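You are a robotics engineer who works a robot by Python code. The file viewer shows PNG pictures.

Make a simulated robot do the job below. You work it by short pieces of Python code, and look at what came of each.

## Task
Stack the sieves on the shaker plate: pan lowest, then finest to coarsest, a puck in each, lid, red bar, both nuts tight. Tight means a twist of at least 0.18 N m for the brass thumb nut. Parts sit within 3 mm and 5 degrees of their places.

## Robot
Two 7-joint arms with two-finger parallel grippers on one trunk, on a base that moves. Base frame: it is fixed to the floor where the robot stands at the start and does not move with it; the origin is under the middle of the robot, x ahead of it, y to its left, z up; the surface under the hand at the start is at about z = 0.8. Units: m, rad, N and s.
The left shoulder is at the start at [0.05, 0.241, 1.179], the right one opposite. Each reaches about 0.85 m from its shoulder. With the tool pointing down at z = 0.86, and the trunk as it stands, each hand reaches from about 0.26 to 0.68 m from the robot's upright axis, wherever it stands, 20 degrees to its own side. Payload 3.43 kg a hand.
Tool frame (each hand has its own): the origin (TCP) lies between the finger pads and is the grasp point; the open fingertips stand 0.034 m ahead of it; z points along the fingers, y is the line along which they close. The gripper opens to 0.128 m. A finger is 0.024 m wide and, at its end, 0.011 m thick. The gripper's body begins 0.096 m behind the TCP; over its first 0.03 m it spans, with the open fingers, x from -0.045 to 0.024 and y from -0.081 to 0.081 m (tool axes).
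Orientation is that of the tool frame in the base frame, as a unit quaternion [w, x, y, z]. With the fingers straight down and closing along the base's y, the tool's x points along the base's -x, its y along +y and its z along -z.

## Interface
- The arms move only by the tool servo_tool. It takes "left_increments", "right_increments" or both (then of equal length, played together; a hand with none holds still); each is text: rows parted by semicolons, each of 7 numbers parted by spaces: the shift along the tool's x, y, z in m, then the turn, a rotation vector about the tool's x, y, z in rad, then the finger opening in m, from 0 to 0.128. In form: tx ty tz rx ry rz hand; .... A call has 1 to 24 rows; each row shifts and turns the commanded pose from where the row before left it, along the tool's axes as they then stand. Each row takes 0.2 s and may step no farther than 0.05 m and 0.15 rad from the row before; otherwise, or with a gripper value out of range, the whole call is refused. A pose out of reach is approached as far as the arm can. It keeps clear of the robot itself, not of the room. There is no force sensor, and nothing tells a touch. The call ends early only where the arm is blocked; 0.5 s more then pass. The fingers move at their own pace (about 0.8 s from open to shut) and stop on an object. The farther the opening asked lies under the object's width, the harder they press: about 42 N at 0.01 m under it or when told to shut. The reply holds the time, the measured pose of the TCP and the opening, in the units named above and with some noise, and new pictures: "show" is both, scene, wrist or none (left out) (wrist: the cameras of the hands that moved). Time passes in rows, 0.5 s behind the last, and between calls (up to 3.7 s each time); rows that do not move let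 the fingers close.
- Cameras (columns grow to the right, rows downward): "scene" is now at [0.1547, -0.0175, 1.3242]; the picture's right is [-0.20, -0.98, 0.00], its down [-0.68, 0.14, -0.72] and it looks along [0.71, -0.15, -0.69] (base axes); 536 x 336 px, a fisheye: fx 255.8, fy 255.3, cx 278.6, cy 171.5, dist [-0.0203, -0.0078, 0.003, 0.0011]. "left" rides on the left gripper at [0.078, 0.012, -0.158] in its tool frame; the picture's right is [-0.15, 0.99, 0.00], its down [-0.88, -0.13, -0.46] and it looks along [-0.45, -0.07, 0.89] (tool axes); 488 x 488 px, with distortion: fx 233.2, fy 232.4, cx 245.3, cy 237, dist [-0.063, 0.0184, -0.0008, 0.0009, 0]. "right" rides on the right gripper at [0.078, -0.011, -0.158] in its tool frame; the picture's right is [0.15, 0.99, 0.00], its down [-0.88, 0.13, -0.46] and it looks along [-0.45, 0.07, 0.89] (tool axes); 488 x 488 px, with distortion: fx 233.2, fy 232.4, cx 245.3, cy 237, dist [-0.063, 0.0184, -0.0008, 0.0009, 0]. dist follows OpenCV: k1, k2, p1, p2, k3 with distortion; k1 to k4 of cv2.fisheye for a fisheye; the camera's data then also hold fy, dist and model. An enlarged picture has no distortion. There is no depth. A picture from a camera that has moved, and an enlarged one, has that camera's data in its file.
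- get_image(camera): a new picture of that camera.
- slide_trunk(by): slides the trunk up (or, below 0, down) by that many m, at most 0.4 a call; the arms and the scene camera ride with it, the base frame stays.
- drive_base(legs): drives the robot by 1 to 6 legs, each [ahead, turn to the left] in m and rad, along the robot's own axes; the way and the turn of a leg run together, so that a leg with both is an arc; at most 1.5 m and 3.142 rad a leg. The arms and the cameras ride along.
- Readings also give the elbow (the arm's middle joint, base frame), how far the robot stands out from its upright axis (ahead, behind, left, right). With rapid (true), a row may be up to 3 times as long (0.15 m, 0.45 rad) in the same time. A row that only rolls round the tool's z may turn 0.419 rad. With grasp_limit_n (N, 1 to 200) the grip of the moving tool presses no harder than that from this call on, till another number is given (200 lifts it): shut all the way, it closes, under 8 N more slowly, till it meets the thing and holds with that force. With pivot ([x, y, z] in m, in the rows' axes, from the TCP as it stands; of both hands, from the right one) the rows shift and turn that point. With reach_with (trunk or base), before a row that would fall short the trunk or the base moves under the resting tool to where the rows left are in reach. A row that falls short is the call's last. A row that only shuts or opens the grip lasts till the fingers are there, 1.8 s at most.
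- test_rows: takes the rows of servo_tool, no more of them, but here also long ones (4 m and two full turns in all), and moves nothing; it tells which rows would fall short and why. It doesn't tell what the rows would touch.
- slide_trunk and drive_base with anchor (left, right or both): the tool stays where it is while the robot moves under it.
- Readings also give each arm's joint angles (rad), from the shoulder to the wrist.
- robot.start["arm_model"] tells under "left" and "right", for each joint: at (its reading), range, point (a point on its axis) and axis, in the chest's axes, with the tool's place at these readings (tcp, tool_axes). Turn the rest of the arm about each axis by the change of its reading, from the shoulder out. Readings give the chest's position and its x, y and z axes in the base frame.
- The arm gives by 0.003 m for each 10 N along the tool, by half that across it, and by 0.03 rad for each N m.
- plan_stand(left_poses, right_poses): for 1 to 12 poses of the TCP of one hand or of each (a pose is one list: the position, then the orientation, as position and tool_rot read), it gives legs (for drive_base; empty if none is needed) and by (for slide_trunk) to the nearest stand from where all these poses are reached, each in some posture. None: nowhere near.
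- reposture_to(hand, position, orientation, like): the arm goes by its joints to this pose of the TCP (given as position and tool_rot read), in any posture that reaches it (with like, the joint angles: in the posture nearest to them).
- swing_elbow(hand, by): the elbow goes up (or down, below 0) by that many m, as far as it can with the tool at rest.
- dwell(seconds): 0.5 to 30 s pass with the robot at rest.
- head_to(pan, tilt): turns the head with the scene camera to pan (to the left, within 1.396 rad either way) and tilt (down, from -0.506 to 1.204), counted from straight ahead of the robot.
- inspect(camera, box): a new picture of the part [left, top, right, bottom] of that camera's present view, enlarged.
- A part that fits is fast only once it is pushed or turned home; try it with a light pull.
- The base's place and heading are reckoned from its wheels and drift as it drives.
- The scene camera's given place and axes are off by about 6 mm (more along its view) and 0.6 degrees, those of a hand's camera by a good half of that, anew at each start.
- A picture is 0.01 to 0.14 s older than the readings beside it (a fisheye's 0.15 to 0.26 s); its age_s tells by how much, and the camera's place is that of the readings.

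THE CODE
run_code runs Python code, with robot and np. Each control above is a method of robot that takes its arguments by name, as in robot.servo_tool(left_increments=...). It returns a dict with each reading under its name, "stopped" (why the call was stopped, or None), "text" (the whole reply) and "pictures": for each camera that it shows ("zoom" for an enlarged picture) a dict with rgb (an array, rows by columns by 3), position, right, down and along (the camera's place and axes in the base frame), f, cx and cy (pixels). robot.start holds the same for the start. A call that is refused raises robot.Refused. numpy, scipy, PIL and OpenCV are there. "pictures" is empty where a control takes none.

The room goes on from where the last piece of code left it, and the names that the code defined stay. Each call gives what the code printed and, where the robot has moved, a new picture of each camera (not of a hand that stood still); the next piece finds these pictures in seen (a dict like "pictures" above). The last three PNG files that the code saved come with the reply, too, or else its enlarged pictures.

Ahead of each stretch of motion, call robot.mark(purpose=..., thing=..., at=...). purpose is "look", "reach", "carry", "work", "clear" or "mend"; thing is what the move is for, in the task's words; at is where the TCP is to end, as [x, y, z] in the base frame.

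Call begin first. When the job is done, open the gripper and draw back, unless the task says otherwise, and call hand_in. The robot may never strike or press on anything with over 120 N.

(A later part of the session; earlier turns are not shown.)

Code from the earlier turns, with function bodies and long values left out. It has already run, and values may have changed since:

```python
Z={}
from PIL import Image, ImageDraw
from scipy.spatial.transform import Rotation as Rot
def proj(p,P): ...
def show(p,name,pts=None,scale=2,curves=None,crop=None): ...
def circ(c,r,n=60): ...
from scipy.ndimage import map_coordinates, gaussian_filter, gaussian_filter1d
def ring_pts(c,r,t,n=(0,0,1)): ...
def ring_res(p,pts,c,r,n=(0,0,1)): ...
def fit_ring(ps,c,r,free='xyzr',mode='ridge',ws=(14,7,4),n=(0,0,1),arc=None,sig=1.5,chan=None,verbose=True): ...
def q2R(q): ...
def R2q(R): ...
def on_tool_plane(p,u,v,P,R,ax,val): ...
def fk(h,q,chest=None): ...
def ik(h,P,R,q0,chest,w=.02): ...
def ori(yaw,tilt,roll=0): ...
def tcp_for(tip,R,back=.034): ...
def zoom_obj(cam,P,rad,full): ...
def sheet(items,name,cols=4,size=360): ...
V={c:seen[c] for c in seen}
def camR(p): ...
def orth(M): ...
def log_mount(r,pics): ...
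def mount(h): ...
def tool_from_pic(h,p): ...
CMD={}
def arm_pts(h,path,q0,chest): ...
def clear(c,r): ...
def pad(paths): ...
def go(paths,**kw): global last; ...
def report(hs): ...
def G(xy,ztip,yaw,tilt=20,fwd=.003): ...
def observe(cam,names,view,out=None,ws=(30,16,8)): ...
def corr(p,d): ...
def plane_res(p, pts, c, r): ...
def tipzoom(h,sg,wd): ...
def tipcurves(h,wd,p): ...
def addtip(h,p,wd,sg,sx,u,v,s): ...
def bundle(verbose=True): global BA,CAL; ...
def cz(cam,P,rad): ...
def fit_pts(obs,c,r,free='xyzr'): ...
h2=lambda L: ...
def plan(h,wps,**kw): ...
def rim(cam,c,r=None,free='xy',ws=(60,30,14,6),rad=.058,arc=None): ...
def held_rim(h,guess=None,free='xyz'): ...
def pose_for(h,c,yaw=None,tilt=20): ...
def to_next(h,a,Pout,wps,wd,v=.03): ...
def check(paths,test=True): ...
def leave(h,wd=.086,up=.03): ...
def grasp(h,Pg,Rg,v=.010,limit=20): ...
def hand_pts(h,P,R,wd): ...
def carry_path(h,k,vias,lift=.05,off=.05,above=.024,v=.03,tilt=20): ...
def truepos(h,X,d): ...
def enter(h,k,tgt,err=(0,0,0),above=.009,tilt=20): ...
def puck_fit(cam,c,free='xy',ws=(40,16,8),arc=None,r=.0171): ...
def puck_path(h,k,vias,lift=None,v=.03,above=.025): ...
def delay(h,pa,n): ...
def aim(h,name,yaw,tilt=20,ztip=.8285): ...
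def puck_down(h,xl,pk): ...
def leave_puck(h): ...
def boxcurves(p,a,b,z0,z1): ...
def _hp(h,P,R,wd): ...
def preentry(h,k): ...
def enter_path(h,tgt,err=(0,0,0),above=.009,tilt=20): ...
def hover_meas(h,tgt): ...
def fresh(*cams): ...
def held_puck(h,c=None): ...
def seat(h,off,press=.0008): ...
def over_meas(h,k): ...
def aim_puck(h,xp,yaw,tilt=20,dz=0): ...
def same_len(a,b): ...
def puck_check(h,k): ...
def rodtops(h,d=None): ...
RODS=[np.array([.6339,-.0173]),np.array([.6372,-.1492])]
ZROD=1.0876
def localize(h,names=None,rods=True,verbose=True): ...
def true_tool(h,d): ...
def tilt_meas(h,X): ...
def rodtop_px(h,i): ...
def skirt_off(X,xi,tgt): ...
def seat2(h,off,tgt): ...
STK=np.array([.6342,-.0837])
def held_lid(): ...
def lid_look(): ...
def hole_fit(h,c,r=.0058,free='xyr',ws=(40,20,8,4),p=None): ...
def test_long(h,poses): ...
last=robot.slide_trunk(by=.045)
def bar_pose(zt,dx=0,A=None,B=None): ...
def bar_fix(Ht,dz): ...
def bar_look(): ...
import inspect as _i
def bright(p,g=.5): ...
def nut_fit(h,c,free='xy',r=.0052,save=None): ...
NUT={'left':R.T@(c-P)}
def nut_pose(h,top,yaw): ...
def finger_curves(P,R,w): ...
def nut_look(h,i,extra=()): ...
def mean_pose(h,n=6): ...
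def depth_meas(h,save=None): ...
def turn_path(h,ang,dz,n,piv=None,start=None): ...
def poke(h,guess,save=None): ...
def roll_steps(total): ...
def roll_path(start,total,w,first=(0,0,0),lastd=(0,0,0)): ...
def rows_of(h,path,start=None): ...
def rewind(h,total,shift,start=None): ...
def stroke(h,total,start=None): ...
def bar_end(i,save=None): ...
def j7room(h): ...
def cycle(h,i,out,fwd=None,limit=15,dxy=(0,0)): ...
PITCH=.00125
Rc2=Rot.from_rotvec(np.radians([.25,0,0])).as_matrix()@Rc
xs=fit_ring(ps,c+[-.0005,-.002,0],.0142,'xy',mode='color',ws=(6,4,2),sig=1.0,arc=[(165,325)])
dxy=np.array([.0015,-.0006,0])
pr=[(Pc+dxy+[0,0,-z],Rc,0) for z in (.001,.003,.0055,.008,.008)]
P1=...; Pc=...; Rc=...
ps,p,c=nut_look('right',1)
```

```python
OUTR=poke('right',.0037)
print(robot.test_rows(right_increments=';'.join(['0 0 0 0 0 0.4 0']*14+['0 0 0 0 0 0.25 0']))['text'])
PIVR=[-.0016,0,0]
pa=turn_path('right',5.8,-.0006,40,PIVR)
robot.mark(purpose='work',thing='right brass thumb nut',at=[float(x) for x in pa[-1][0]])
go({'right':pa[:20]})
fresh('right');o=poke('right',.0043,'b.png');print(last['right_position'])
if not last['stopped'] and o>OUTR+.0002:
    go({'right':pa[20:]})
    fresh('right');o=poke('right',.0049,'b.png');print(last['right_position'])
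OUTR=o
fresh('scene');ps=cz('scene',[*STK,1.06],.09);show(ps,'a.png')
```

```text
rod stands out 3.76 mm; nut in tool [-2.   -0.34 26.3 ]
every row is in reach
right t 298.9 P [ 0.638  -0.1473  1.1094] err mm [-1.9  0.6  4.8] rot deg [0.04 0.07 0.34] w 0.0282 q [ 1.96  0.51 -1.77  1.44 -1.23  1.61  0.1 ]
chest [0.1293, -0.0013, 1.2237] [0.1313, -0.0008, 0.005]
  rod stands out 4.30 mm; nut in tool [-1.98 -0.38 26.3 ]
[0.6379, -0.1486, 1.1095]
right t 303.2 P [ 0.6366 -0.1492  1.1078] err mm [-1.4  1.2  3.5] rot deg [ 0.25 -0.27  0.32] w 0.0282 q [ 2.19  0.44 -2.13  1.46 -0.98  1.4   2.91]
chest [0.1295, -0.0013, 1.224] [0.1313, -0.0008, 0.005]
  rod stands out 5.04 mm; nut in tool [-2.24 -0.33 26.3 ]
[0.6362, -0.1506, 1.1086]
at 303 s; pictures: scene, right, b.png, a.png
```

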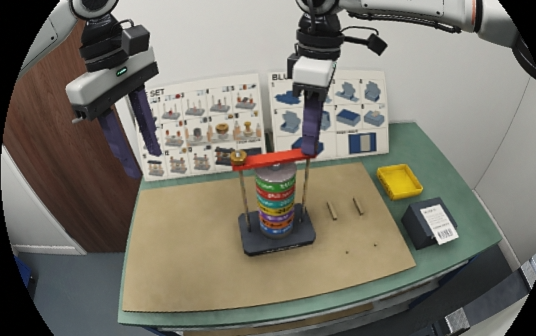

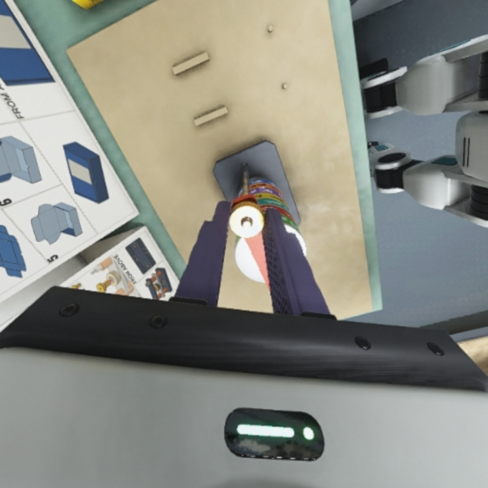

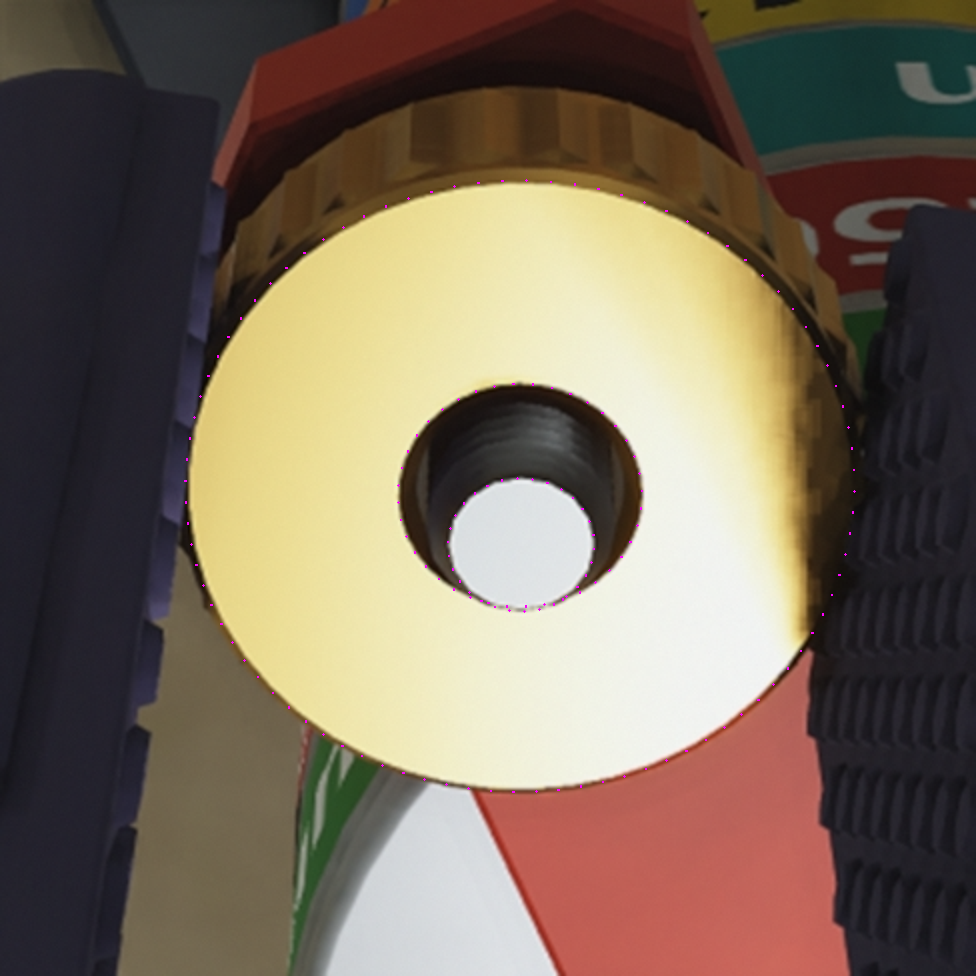

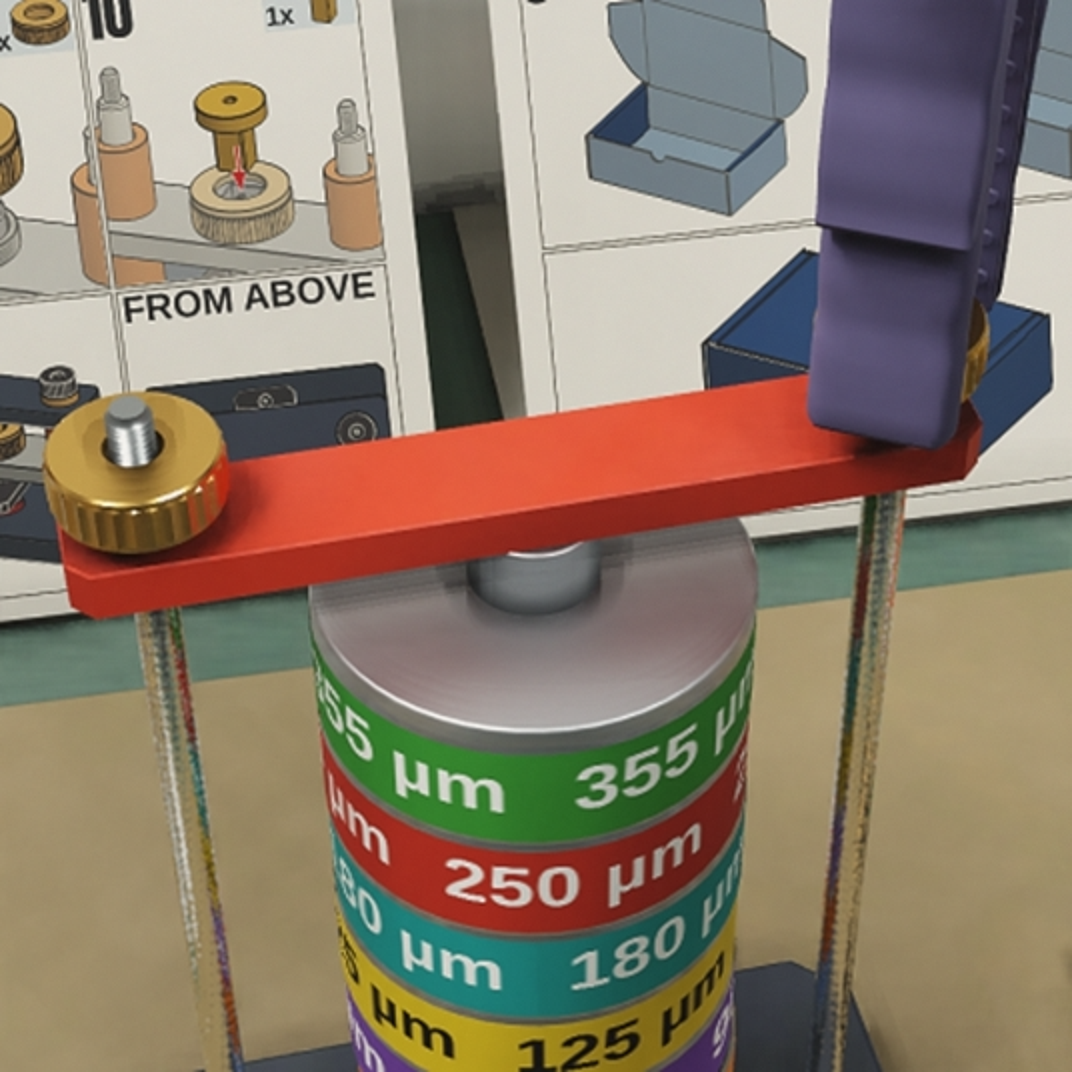

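```python
ZOFF={'left':.0007,'right':.0022}
def j7room(h):
    q=last[h+'_joint angles'][6]
    return (2.8-q, q+2.8) if h=='left' else (q+2.68, 3.1-q)
def cycle(h,i,out,fwd=None,limit=15,dxy=(0,0),back=None):
    zt=ZROD-out+.0255-ZOFF[h]
    back=back or j7room(h)[0];tot=fwd or 5.58
    pa=rewind(h,back,[dxy[0],dxy[1],zt-CMD[h][0][2]])
    robot.mark(purpose='work',thing=('left','right')[i]+' brass thumb nut',at=[float(x) for x in pa[-1][0]])
    go({h:pa},grasp_limit_n=limit)
    if last['stopped']: raise RuntimeError('stopped')
    fresh(h);P,R=tool_from_pic(h,V[h]);Z['k0']=cz(h,P+R@NUT[h],.021)
    go({h:stroke(h,tot)})
    if last['stopped']: raise RuntimeError('stopped')
    fresh(h);P,R=tool_from_pic(h,V[h]);Z['k1']=cz(h,P+R@NUT[h],.021)
    return poke(h,out+tot/2/np.pi*PITCH,'b.png')
Pc,Rc,_=CMD['right'];dxy=(Rc@PIVR)[:2];print(Pc[:2]+dxy)
NUT['right']=np.array([-.0008,-.0003,.0263])
o=cycle('right',1,OUTR,fwd=5.7,dxy=dxy);inc=o-OUTR;OUTR=o
if inc>.0009:
    o=cycle('right',1,OUTR,fwd=5.7);OUTR=o
fresh('scene');ps=cz('scene',[*STK,1.06],.09);show(ps,'a.png')
```

```text
[ 0.63882506 -0.14904891]
right t 308.8 P [ 0.6384 -0.1478  1.1077] err mm [-0.4  1.2  1.8] rot deg [0.18 0.03 0.28] w 0.0286 q [ 1.84  0.52 -1.59  1.45 -1.35  1.71 -2.55]
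chest [0.1297, -0.0013, 1.2238] [0.1312, -0.0009, 0.005]
right t 312.4 P [ 0.6381 -0.1466  1.1065] err mm [-0.7  2.4  1.8] rot deg [0.03 0.31 0.05] w 0.0283 q [ 2.19  0.42 -2.14  1.44 -0.96  1.4   3.01]
chest [0.1295, -0.0013, 1.2235] [0.1312, -0.0009, 0.005]
  rod stands out 6.16 mm; nut in tool [-0.93 -0.17 26.3 ]
right t 318.2 P [ 0.6385 -0.147   1.1075] err mm [-0.3  2.1  2.8] rot deg [ 0.14 -0.15 -0.05] w 0.0283 q [ 1.84  0.52 -1.58  1.45 -1.35  1.71 -2.54]
chest [0.1283, -0.0009, 1.222] [0.1313, -0.0009, 0.005]
right t 321.8 P [ 0.6378 -0.1478  1.1059] err mm [-1.1  1.2  2.3] rot deg [ 0.12  0.27 -0.23] w 0.0283 q [ 2.22  0.41 -2.18  1.45 -0.94  1.37  3.01]
chest [0.1291, 0.0005, 1.2232] [0.1313, -0.0009, 0.005]
  rod stands out 7.33 mm; nut in tool [-0.39 -0.22 26.3 ]
at 322 s; pictures: scene, right, b.png, a.png
```

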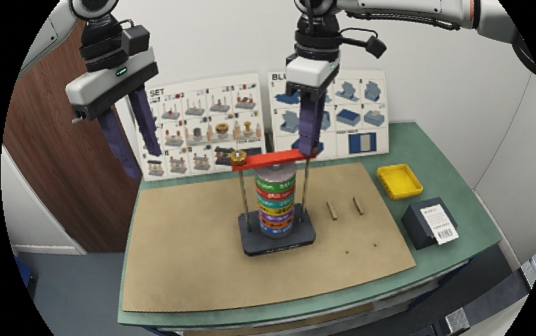

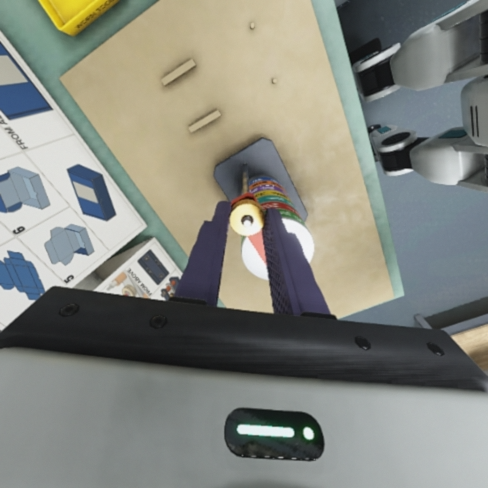

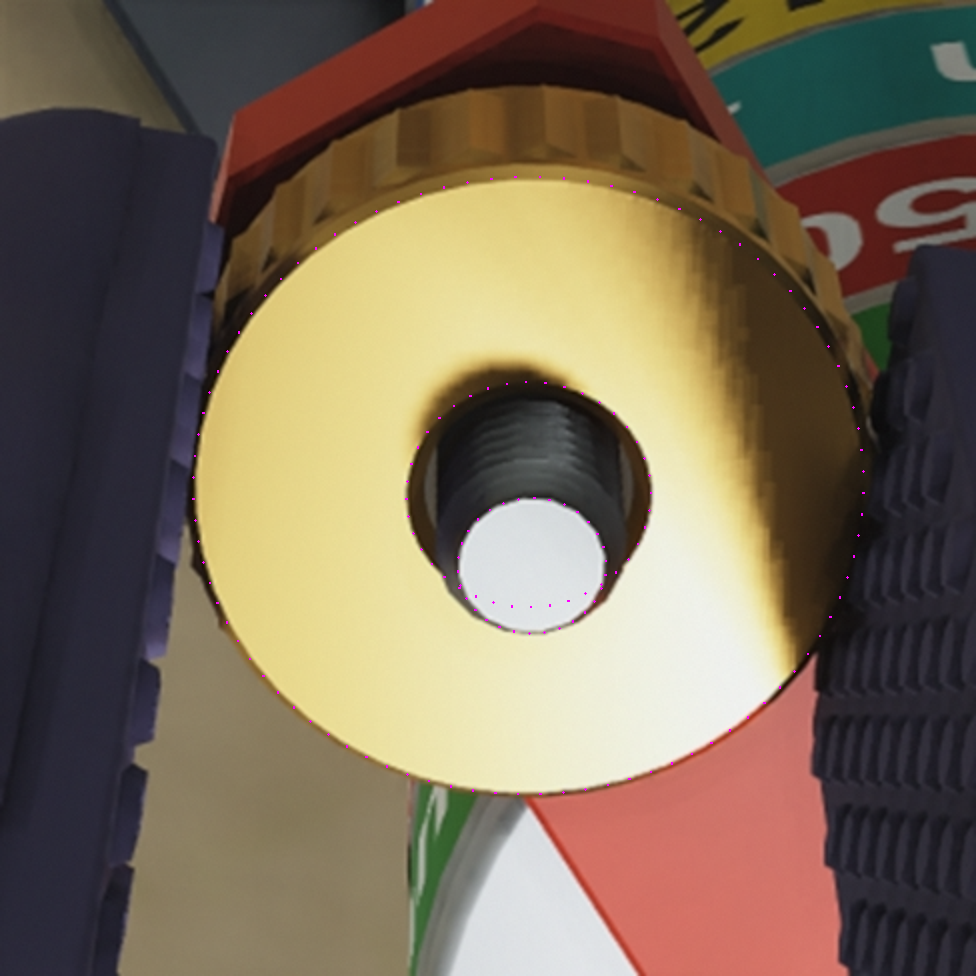

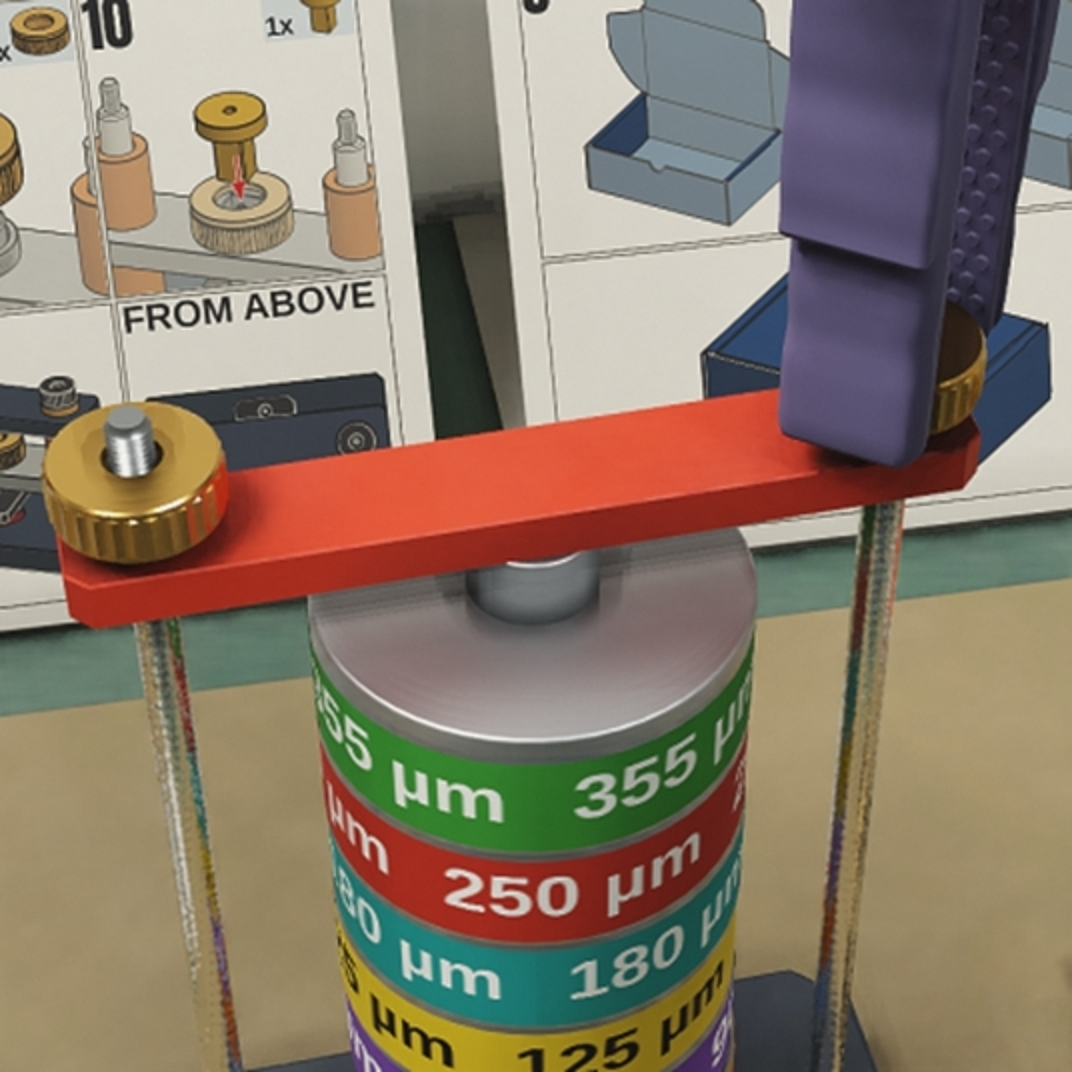

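```python
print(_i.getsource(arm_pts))
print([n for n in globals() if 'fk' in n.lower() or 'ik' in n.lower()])
def knurl(h,p=None):
    P,R=tool_from_pic(h,V[h]);c=P+R@NUT[h];p=cz(h,c,.021);n=-R[:,2]
    x=fit_ring(p,c,.01425,'xy',mode='color',ws=(24,12,5),sig=1.2,n=n,verbose=False)[:3]
    az=np.degrees(np.arctan2(R[1,0],R[0,0]))
    x=fit_ring(p,x,.0052,'xy',mode='up',chan=(1,0,0),ws=(5,3,2),sig=1.0,n=n,arc=[(az-115,az+115)],verbose=False)[:3]
    a=np.radians(np.arange(-60,60,.125));zz=np.linspace(-.002,.012,70)
    pts=np.array([[x+R@[.0149*np.cos(t),.0149*np.sin(t),z] for t in a] for z in zz]).reshape(-1,3)
    q=proj(p,pts)
    return np.stack([map_coordinates(p['rgb'][...,k].astype(float),[q[:,1],q[:,0]],order=1) for k in range(3)],-1).reshape(70,-1,3)
def save_knurls(K,name='k.png'):
    Image.fromarray(np.vstack([(255*(k/k.max())**.7).astype(np.uint8) for k in K])).save(name)
save_knurls([knurl('right')])
```

```text
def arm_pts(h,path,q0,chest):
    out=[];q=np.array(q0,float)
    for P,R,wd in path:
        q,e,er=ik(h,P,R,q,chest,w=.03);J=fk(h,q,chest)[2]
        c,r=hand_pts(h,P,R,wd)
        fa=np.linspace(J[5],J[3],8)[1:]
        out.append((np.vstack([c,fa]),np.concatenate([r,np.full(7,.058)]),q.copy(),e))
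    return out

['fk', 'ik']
at 322 s; pictures: k.png
```

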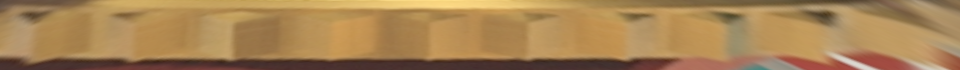

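```python
def twist(h):
    R=fk(h,np.array(last[h+'_joint angles']),np.array(last['chest position']))[1]
    a=np.degrees(Rot.from_matrix(R@CMD[h][1].T).as_rotvec())[2]
    q=last[h+'_tool_rot'];b=np.degrees((Rot.from_quat([*q[1:],q[0]])*Rot.from_matrix(CMD[h][1].T)).as_rotvec())[2]
    c_=np.degrees(Rot.from_matrix(tool_from_pic(h,V[h])[1]@CMD[h][1].T).as_rotvec())[2]
    print('  lag deg: joints %.2f pose %.2f cam %.2f'%(a,b,c_));return a
twist('right')
h='right';zt=ZROD-OUTR+.0255-ZOFF[h]
pa=rewind(h,j7room(h)[0],[0,0,zt-CMD[h][0][2]])
robot.mark(purpose='work',thing='right brass thumb nut',at=[float(x) for x in pa[-1][0]])
go({h:pa},grasp_limit_n=20);fresh(h);twist(h);K=[knurl(h)]
go({h:stroke(h,2.4)});fresh(h);twist(h);K.append(knurl(h));poke(h,.0078)
go({h:turn_path(h,.56,-.0001,4)});fresh(h);twist(h);K.append(knurl(h));poke(h,.0079,'b.png')
save_knurls(K)
```

```text
lag deg: joints -0.32 pose -0.36 cam -0.23
right t 327.6 P [ 0.6374 -0.148   1.1056] err mm [-1.4  1.1  2. ] rot deg [0.1  0.35 0.06] w 0.0286 q [ 1.84  0.52 -1.6   1.45 -1.34  1.7  -2.54]
chest [0.1289, 0.0006, 1.223] [0.1313, -0.0009, 0.005]
  lag deg: joints -0.02 pose 0.18 cam 0.06
right t 329.6 P [ 0.6378 -0.1483  1.1058] err mm [-1.1  0.7  2.7] rot deg [ 0.11  0.12 -0.26] w 0.0286 q [ 1.96  0.51 -1.78  1.45 -1.23  1.6  -0.16]
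chest [0.1286, 0.0004, 1.223] [0.1312, -0.0009, 0.005]
  lag deg: joints -0.30 pose -0.36 cam -0.26
  rod stands out 7.71 mm; nut in tool [-0.85 -0.24 26.3 ]
right t 330.7 P [ 0.6374 -0.1481  1.1047] err mm [-1.4  0.9  1.7] rot deg [ 0.14  0.4  -0.03] w 0.0286 q [ 1.98  0.51 -1.82  1.45 -1.2   1.58  0.39]
chest [0.1287, 0.0003, 1.223] [0.1312, -0.0009, 0.005]
  lag deg: joints -0.06 pose -0.02 cam -0.03
  rod stands out 7.92 mm; nut in tool [-0.88 -0.28 26.3 ]
at 331 s; pictures: scene, right, b.png, k.png
```

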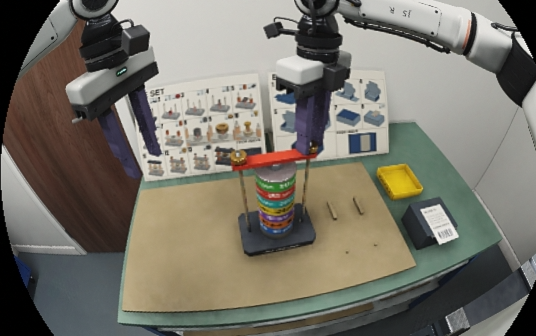

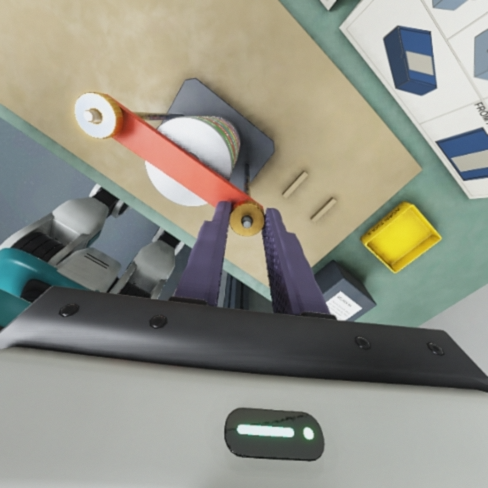

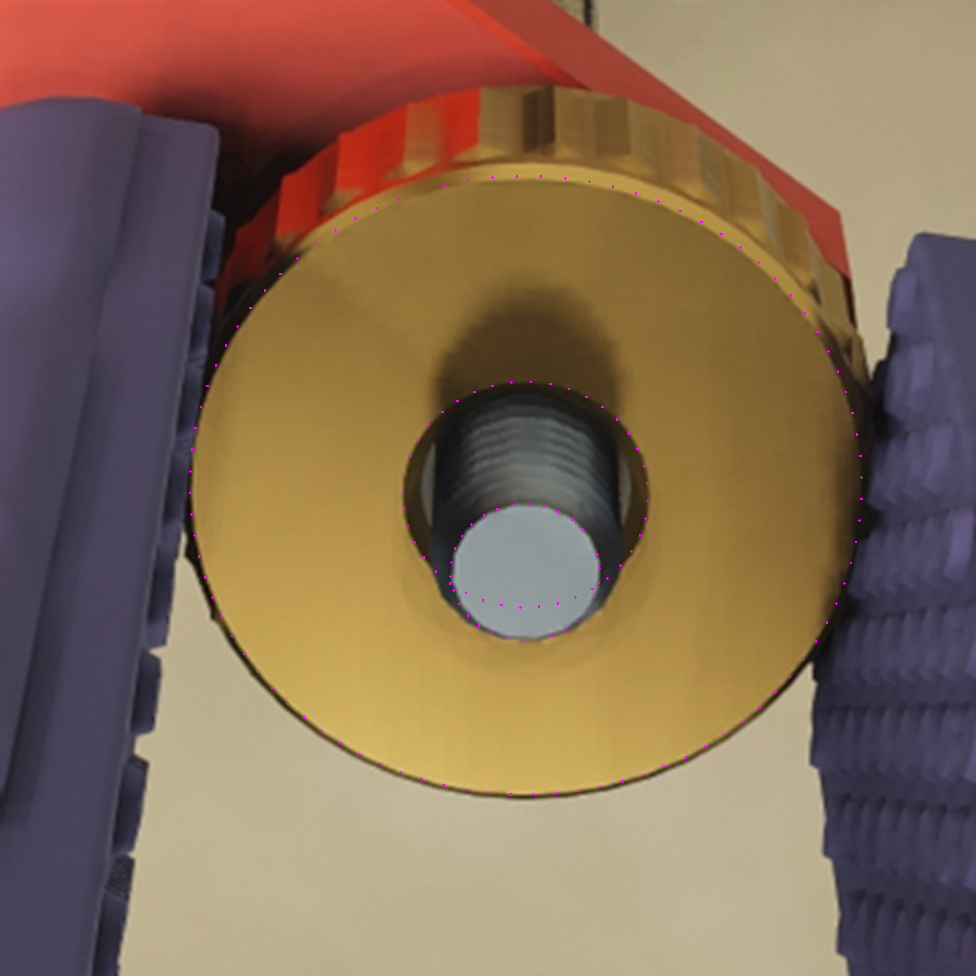

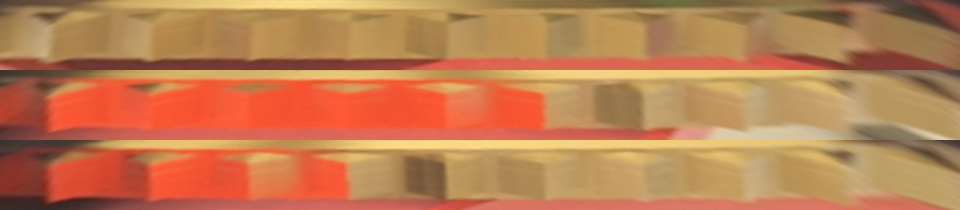

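```python
def tstep(h,ang=.52,**kw):
    go({h:turn_path(h,ang,-PITCH*ang/2/np.pi,int(np.ceil(ang/.14)))},**kw);fresh(h);a=twist(h);K.append(knurl(h));o=poke(h,.0082,'b.png');return a
K=K[-1:]
for k in range(2):
    a=tstep('right')
    if a>.3: break
save_knurls(K)
fresh('scene');ps=cz('scene',[*STK,1.06],.09);show(ps,'a.png')
```

```text
right t 331.8 P [ 0.6375 -0.1488  1.1048] err mm [-1.3  0.3  1.9] rot deg [-0.02  0.33 -0.16] w 0.0286 q [ 2.03  0.49 -1.89  1.45 -1.16  1.54  0.89]
chest [0.1283, -0.0003, 1.2226] [0.1313, -0.0008, 0.005]
  lag deg: joints -0.09 pose -0.00 cam -0.16
  rod stands out 8.14 mm; nut in tool [-1.   -0.26 26.3 ]
right t 332.9 P [ 0.6379 -0.1484  1.106 ] err mm [-0.9  0.6  3.2] rot deg [ 0.16  0.18 -0.29] w 0.0286 q [ 2.06  0.49 -1.94  1.45 -1.12  1.51  1.4 ]
chest [0.1286, -0.0002, 1.2227] [0.1312, -0.0009, 0.005]
  lag deg: joints -0.43 pose -0.25 cam -0.29
  rod stands out 8.23 mm; nut in tool [-1.09 -0.23 26.3 ]
at 333 s; pictures: scene, right, b.png, k.png, a.png
```

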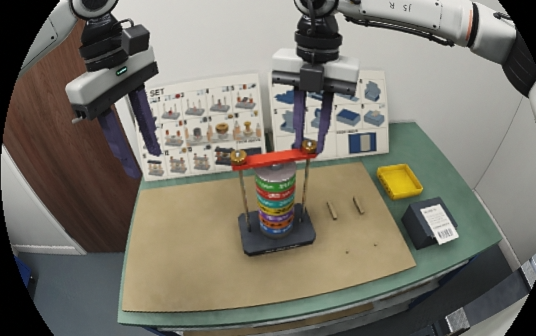

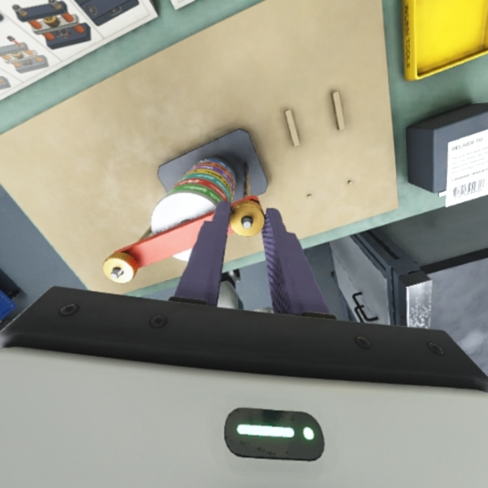

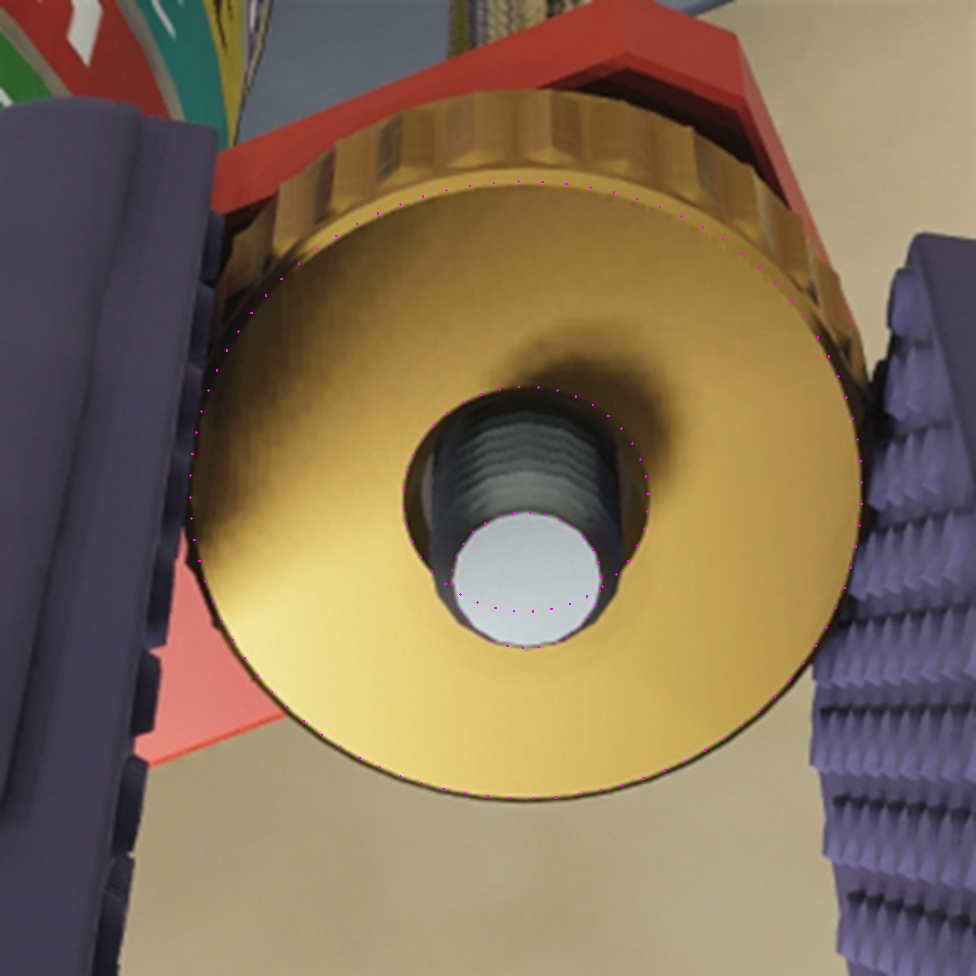

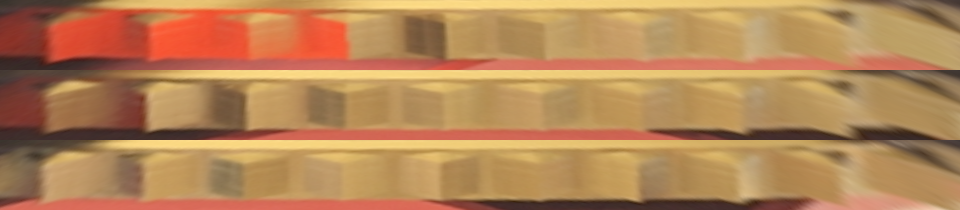

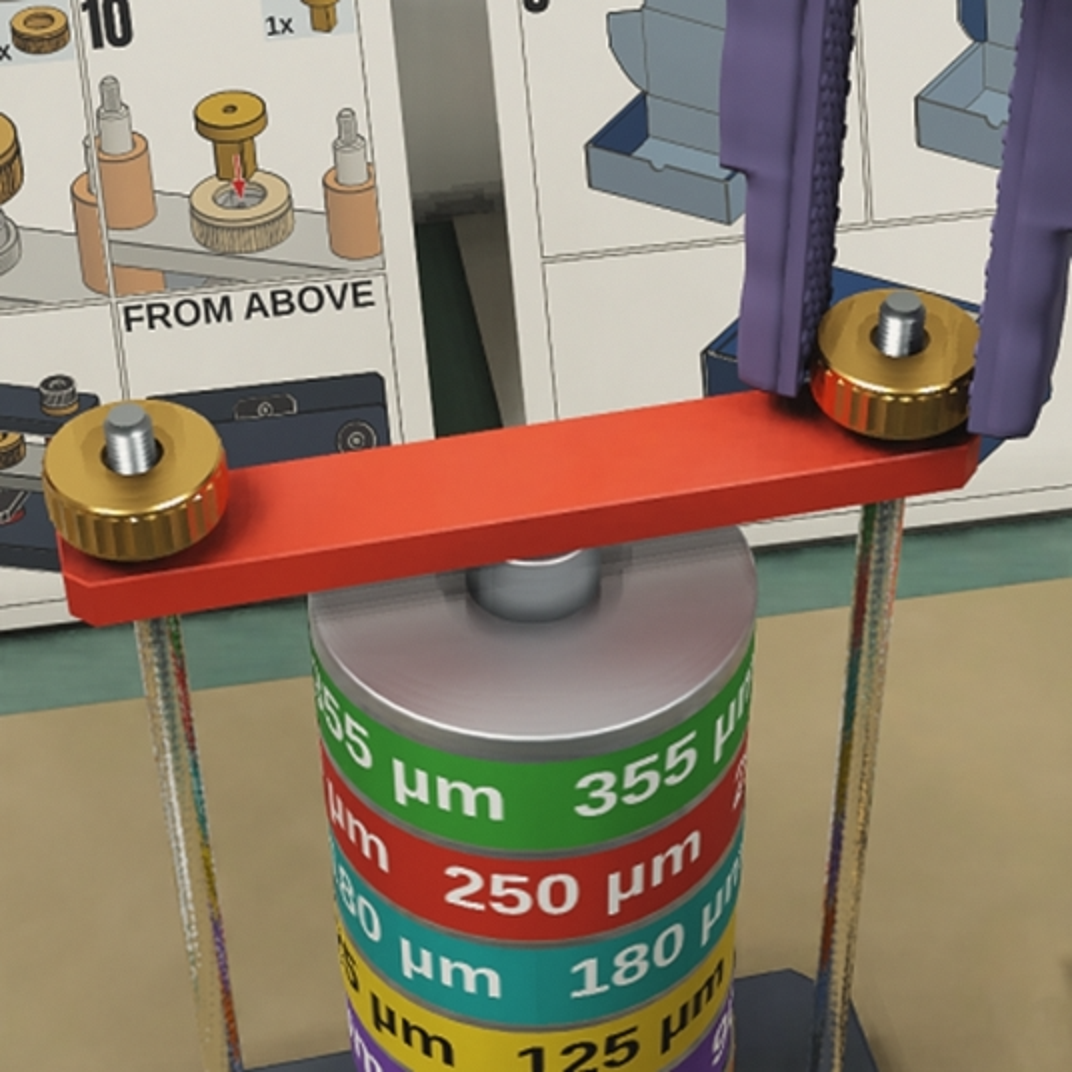

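```python
K=K[-1:]
def kshift(a,b):
    def e(k):
        g=np.abs(np.gradient(gaussian_filter1d(k[22:52].mean(0),1.5,axis=0),axis=0)).sum(1);g=np.sqrt(g);g=g-gaussian_filter1d(g,25);return g[100:860]
    A,B=e(a),e(b);s=np.arange(-50,51);cc=[np.dot(A[60:-60],np.roll(B,-k)[60:-60]) for k in s]
    return s[np.argmax(cc)]*.125
for k in range(3):
    a=tstep('right');s=kshift(K[-2],K[-1]);print('  knurl shift deg',s)
    if a>.3 or abs(s)>1.5: break
save_knurls(K)
fresh('scene');ps=cz('scene',[*STK,1.06],.09);show(ps,'a.png')
```

```text
right t 334.1 P [ 0.6367 -0.148   1.1046] err mm [-2.2  1.   1.9] rot deg [0.1  0.12 0.01] w 0.0286 q [ 2.1   0.47 -2.01  1.46 -1.08  1.46  1.9 ]
chest [0.1293, 0.0009, 1.2258] [0.1313, -0.0008, 0.005]
  lag deg: joints 0.04 pose -0.08 cam 0.01
  rod stands out 8.30 mm; nut in tool [-1.15 -0.23 26.3 ]
  knurl shift deg -0.125
right t 335.2 P [ 0.6369 -0.1487  1.1048] err mm [-2.   0.4  2.2] rot deg [ 0.08  0.13 -0.28] w 0.0286 q [ 2.14  0.46 -2.07  1.46 -1.03  1.43  2.41]
chest [0.1291, 0.0006, 1.2258] [0.1312, -0.0009, 0.005]
  lag deg: joints -0.43 pose -0.28 cam -0.28
  rod stands out 8.38 mm; nut in tool [-1.25 -0.19 26.3 ]
  knurl shift deg -0.375
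right t 336.2 P [ 0.6372 -0.1478  1.1046] err mm [-1.7  1.2  2.1] rot deg [0.13 0.25 0.04] w 0.0286 q [ 2.18  0.44 -2.13  1.46 -0.98  1.4   2.9 ]
chest [0.1292, 0.0007, 1.2258] [0.1313, -0.0009, 0.005]
  lag deg: joints 0.03 pose 0.18 cam 0.04
  rod stands out 8.48 mm; nut in tool [-1.27 -0.17 26.3 ]
  knurl shift deg -0.375
at 336 s; pictures: scene, right, b.png, k.png, a.png
```

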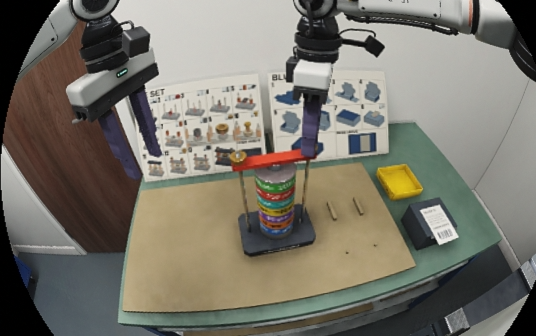

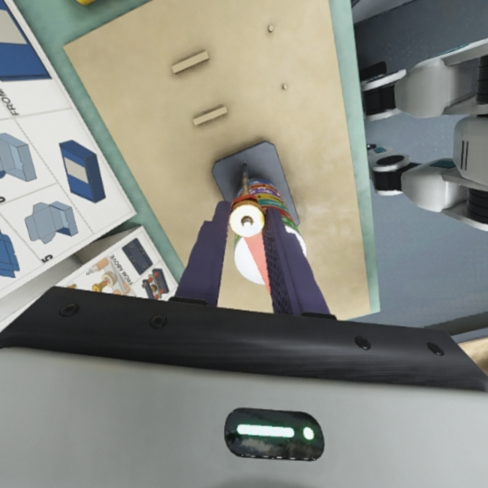

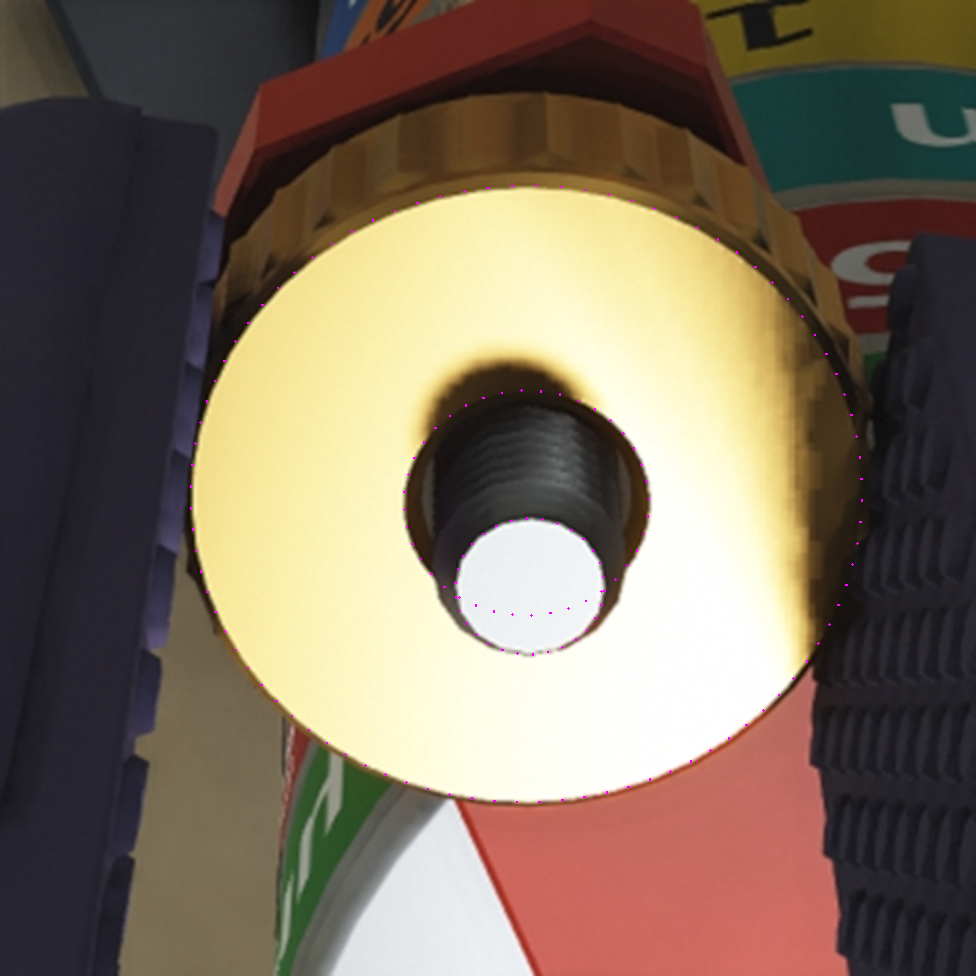

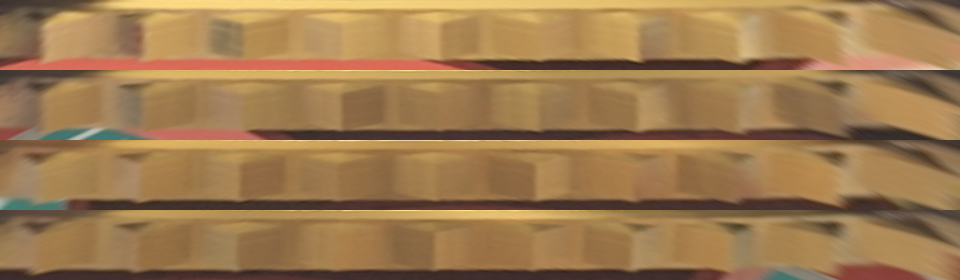

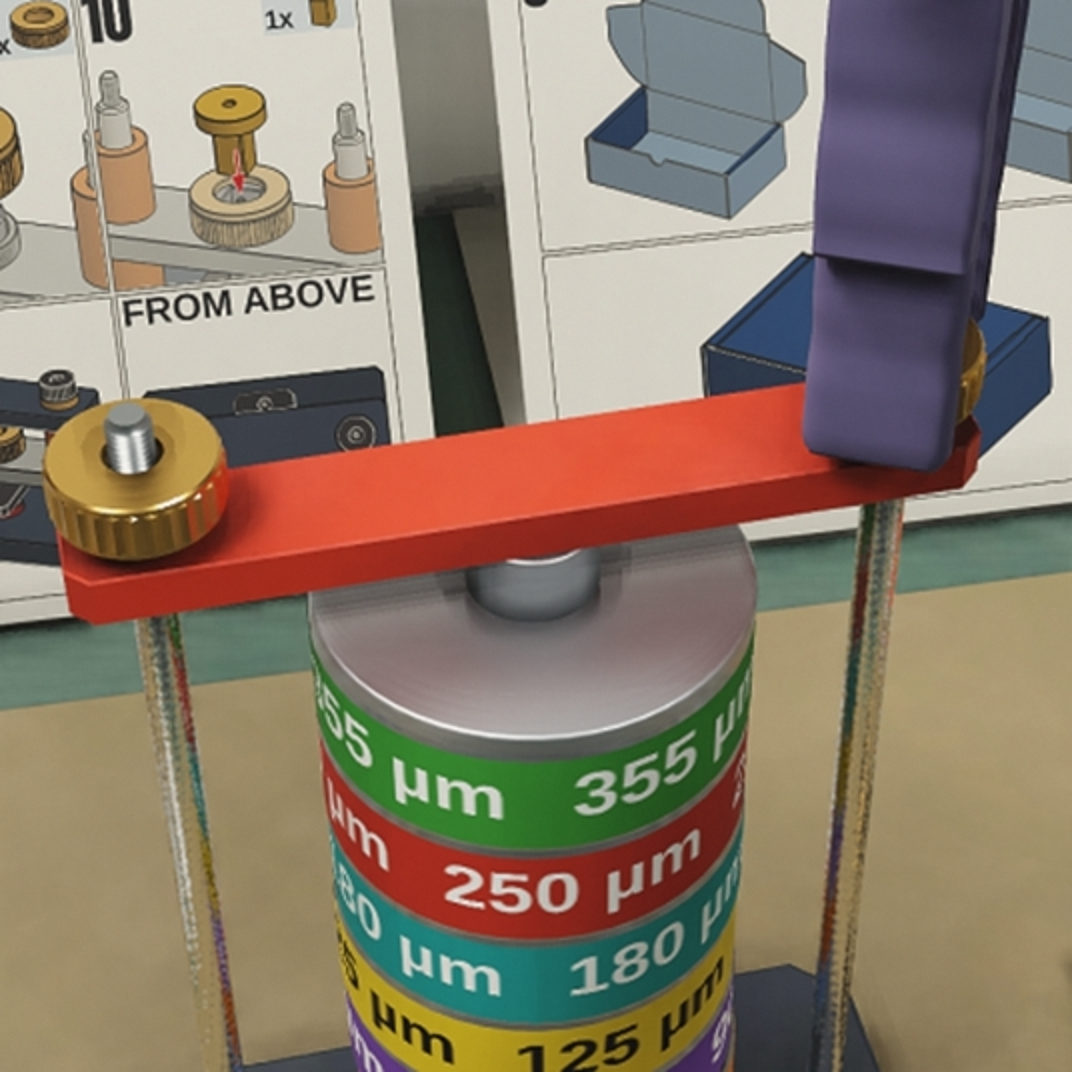

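```python
OUTR=.00848;h='right';zt=ZROD-OUTR+.0255-ZOFF[h]
pa=rewind(h,j7room(h)[0],[0,0,zt-CMD[h][0][2]])
robot.mark(purpose='work',thing='right brass thumb nut',at=[float(x) for x in pa[-1][0]])
go({h:pa},grasp_limit_n=20);fresh(h);twist(h);K=[knurl(h)];poke(h,.0084)
for k in range(3):
    a=tstep('right',.73);s=kshift(K[-2],K[-1]);print('  knurl shift deg',s)
    if a>.4 or abs(s)>2: break
save_knurls(K)
fresh('scene');ps=cz('scene',[*STK,1.06],.09);show(ps,'a.png')
```

```text
right t 341.9 P [ 0.6373 -0.1469  1.1042] err mm [-1.5  2.2  1.7] rot deg [0.03 0.41 0.34] w 0.0286 q [ 1.84  0.52 -1.6   1.45 -1.35  1.7  -2.56]
chest [0.1292, 0.0001, 1.223] [0.1312, -0.0009, 0.005]
  lag deg: joints 0.26 pose 0.31 cam 0.34
  rod stands out 8.38 mm; nut in tool [-0.87 -0.17 26.3 ]
right t 343.5 P [ 0.6388 -0.1481  1.1046] err mm [-0.   1.   2.4] rot deg [ 0.21  0.28 -0.05] w 0.0285 q [ 1.86  0.52 -1.62  1.45 -1.33  1.68 -1.83]
chest [0.129, -0.0002, 1.223] [0.1312, -0.0009, 0.005]
  lag deg: joints -0.03 pose 0.07 cam -0.05
  rod stands out 8.50 mm; nut in tool [-0.84 -0.17 26.3 ]
  knurl shift deg -0.125
right t 345.0 P [ 0.6384 -0.1486  1.1052] err mm [-0.4  0.5  3.1] rot deg [-0.06  0.31 -0.08] w 0.0285 q [ 1.89  0.52 -1.68  1.45 -1.3   1.65 -1.1 ]
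chest [0.128, 0.001, 1.2253] [0.1313, -0.0009, 0.005]
  lag deg: joints -0.16 pose -0.07 cam -0.08
  rod stands out 8.62 mm; nut in tool [-0.74 -0.24 26.3 ]
  knurl shift deg 0.0
right t 346.5 P [ 0.6389 -0.1487  1.1036] err mm [0.1 0.3 1.6] rot deg [0.15 0.24 0.32] w 0.0285 q [ 1.94  0.52 -1.75  1.45 -1.25  1.62 -0.39]
chest [0.1275, -0.0007, 1.2221] [0.1312, -0.0009, 0.005]
  lag deg: joints 0.21 pose 0.40 cam 0.32
  rod stands out 8.74 mm; nut in tool [-0.74 -0.27 26.3 ]
  knurl shift deg 0.125
at 346 s; pictures: scene, right, b.png, k.png, a.png
```

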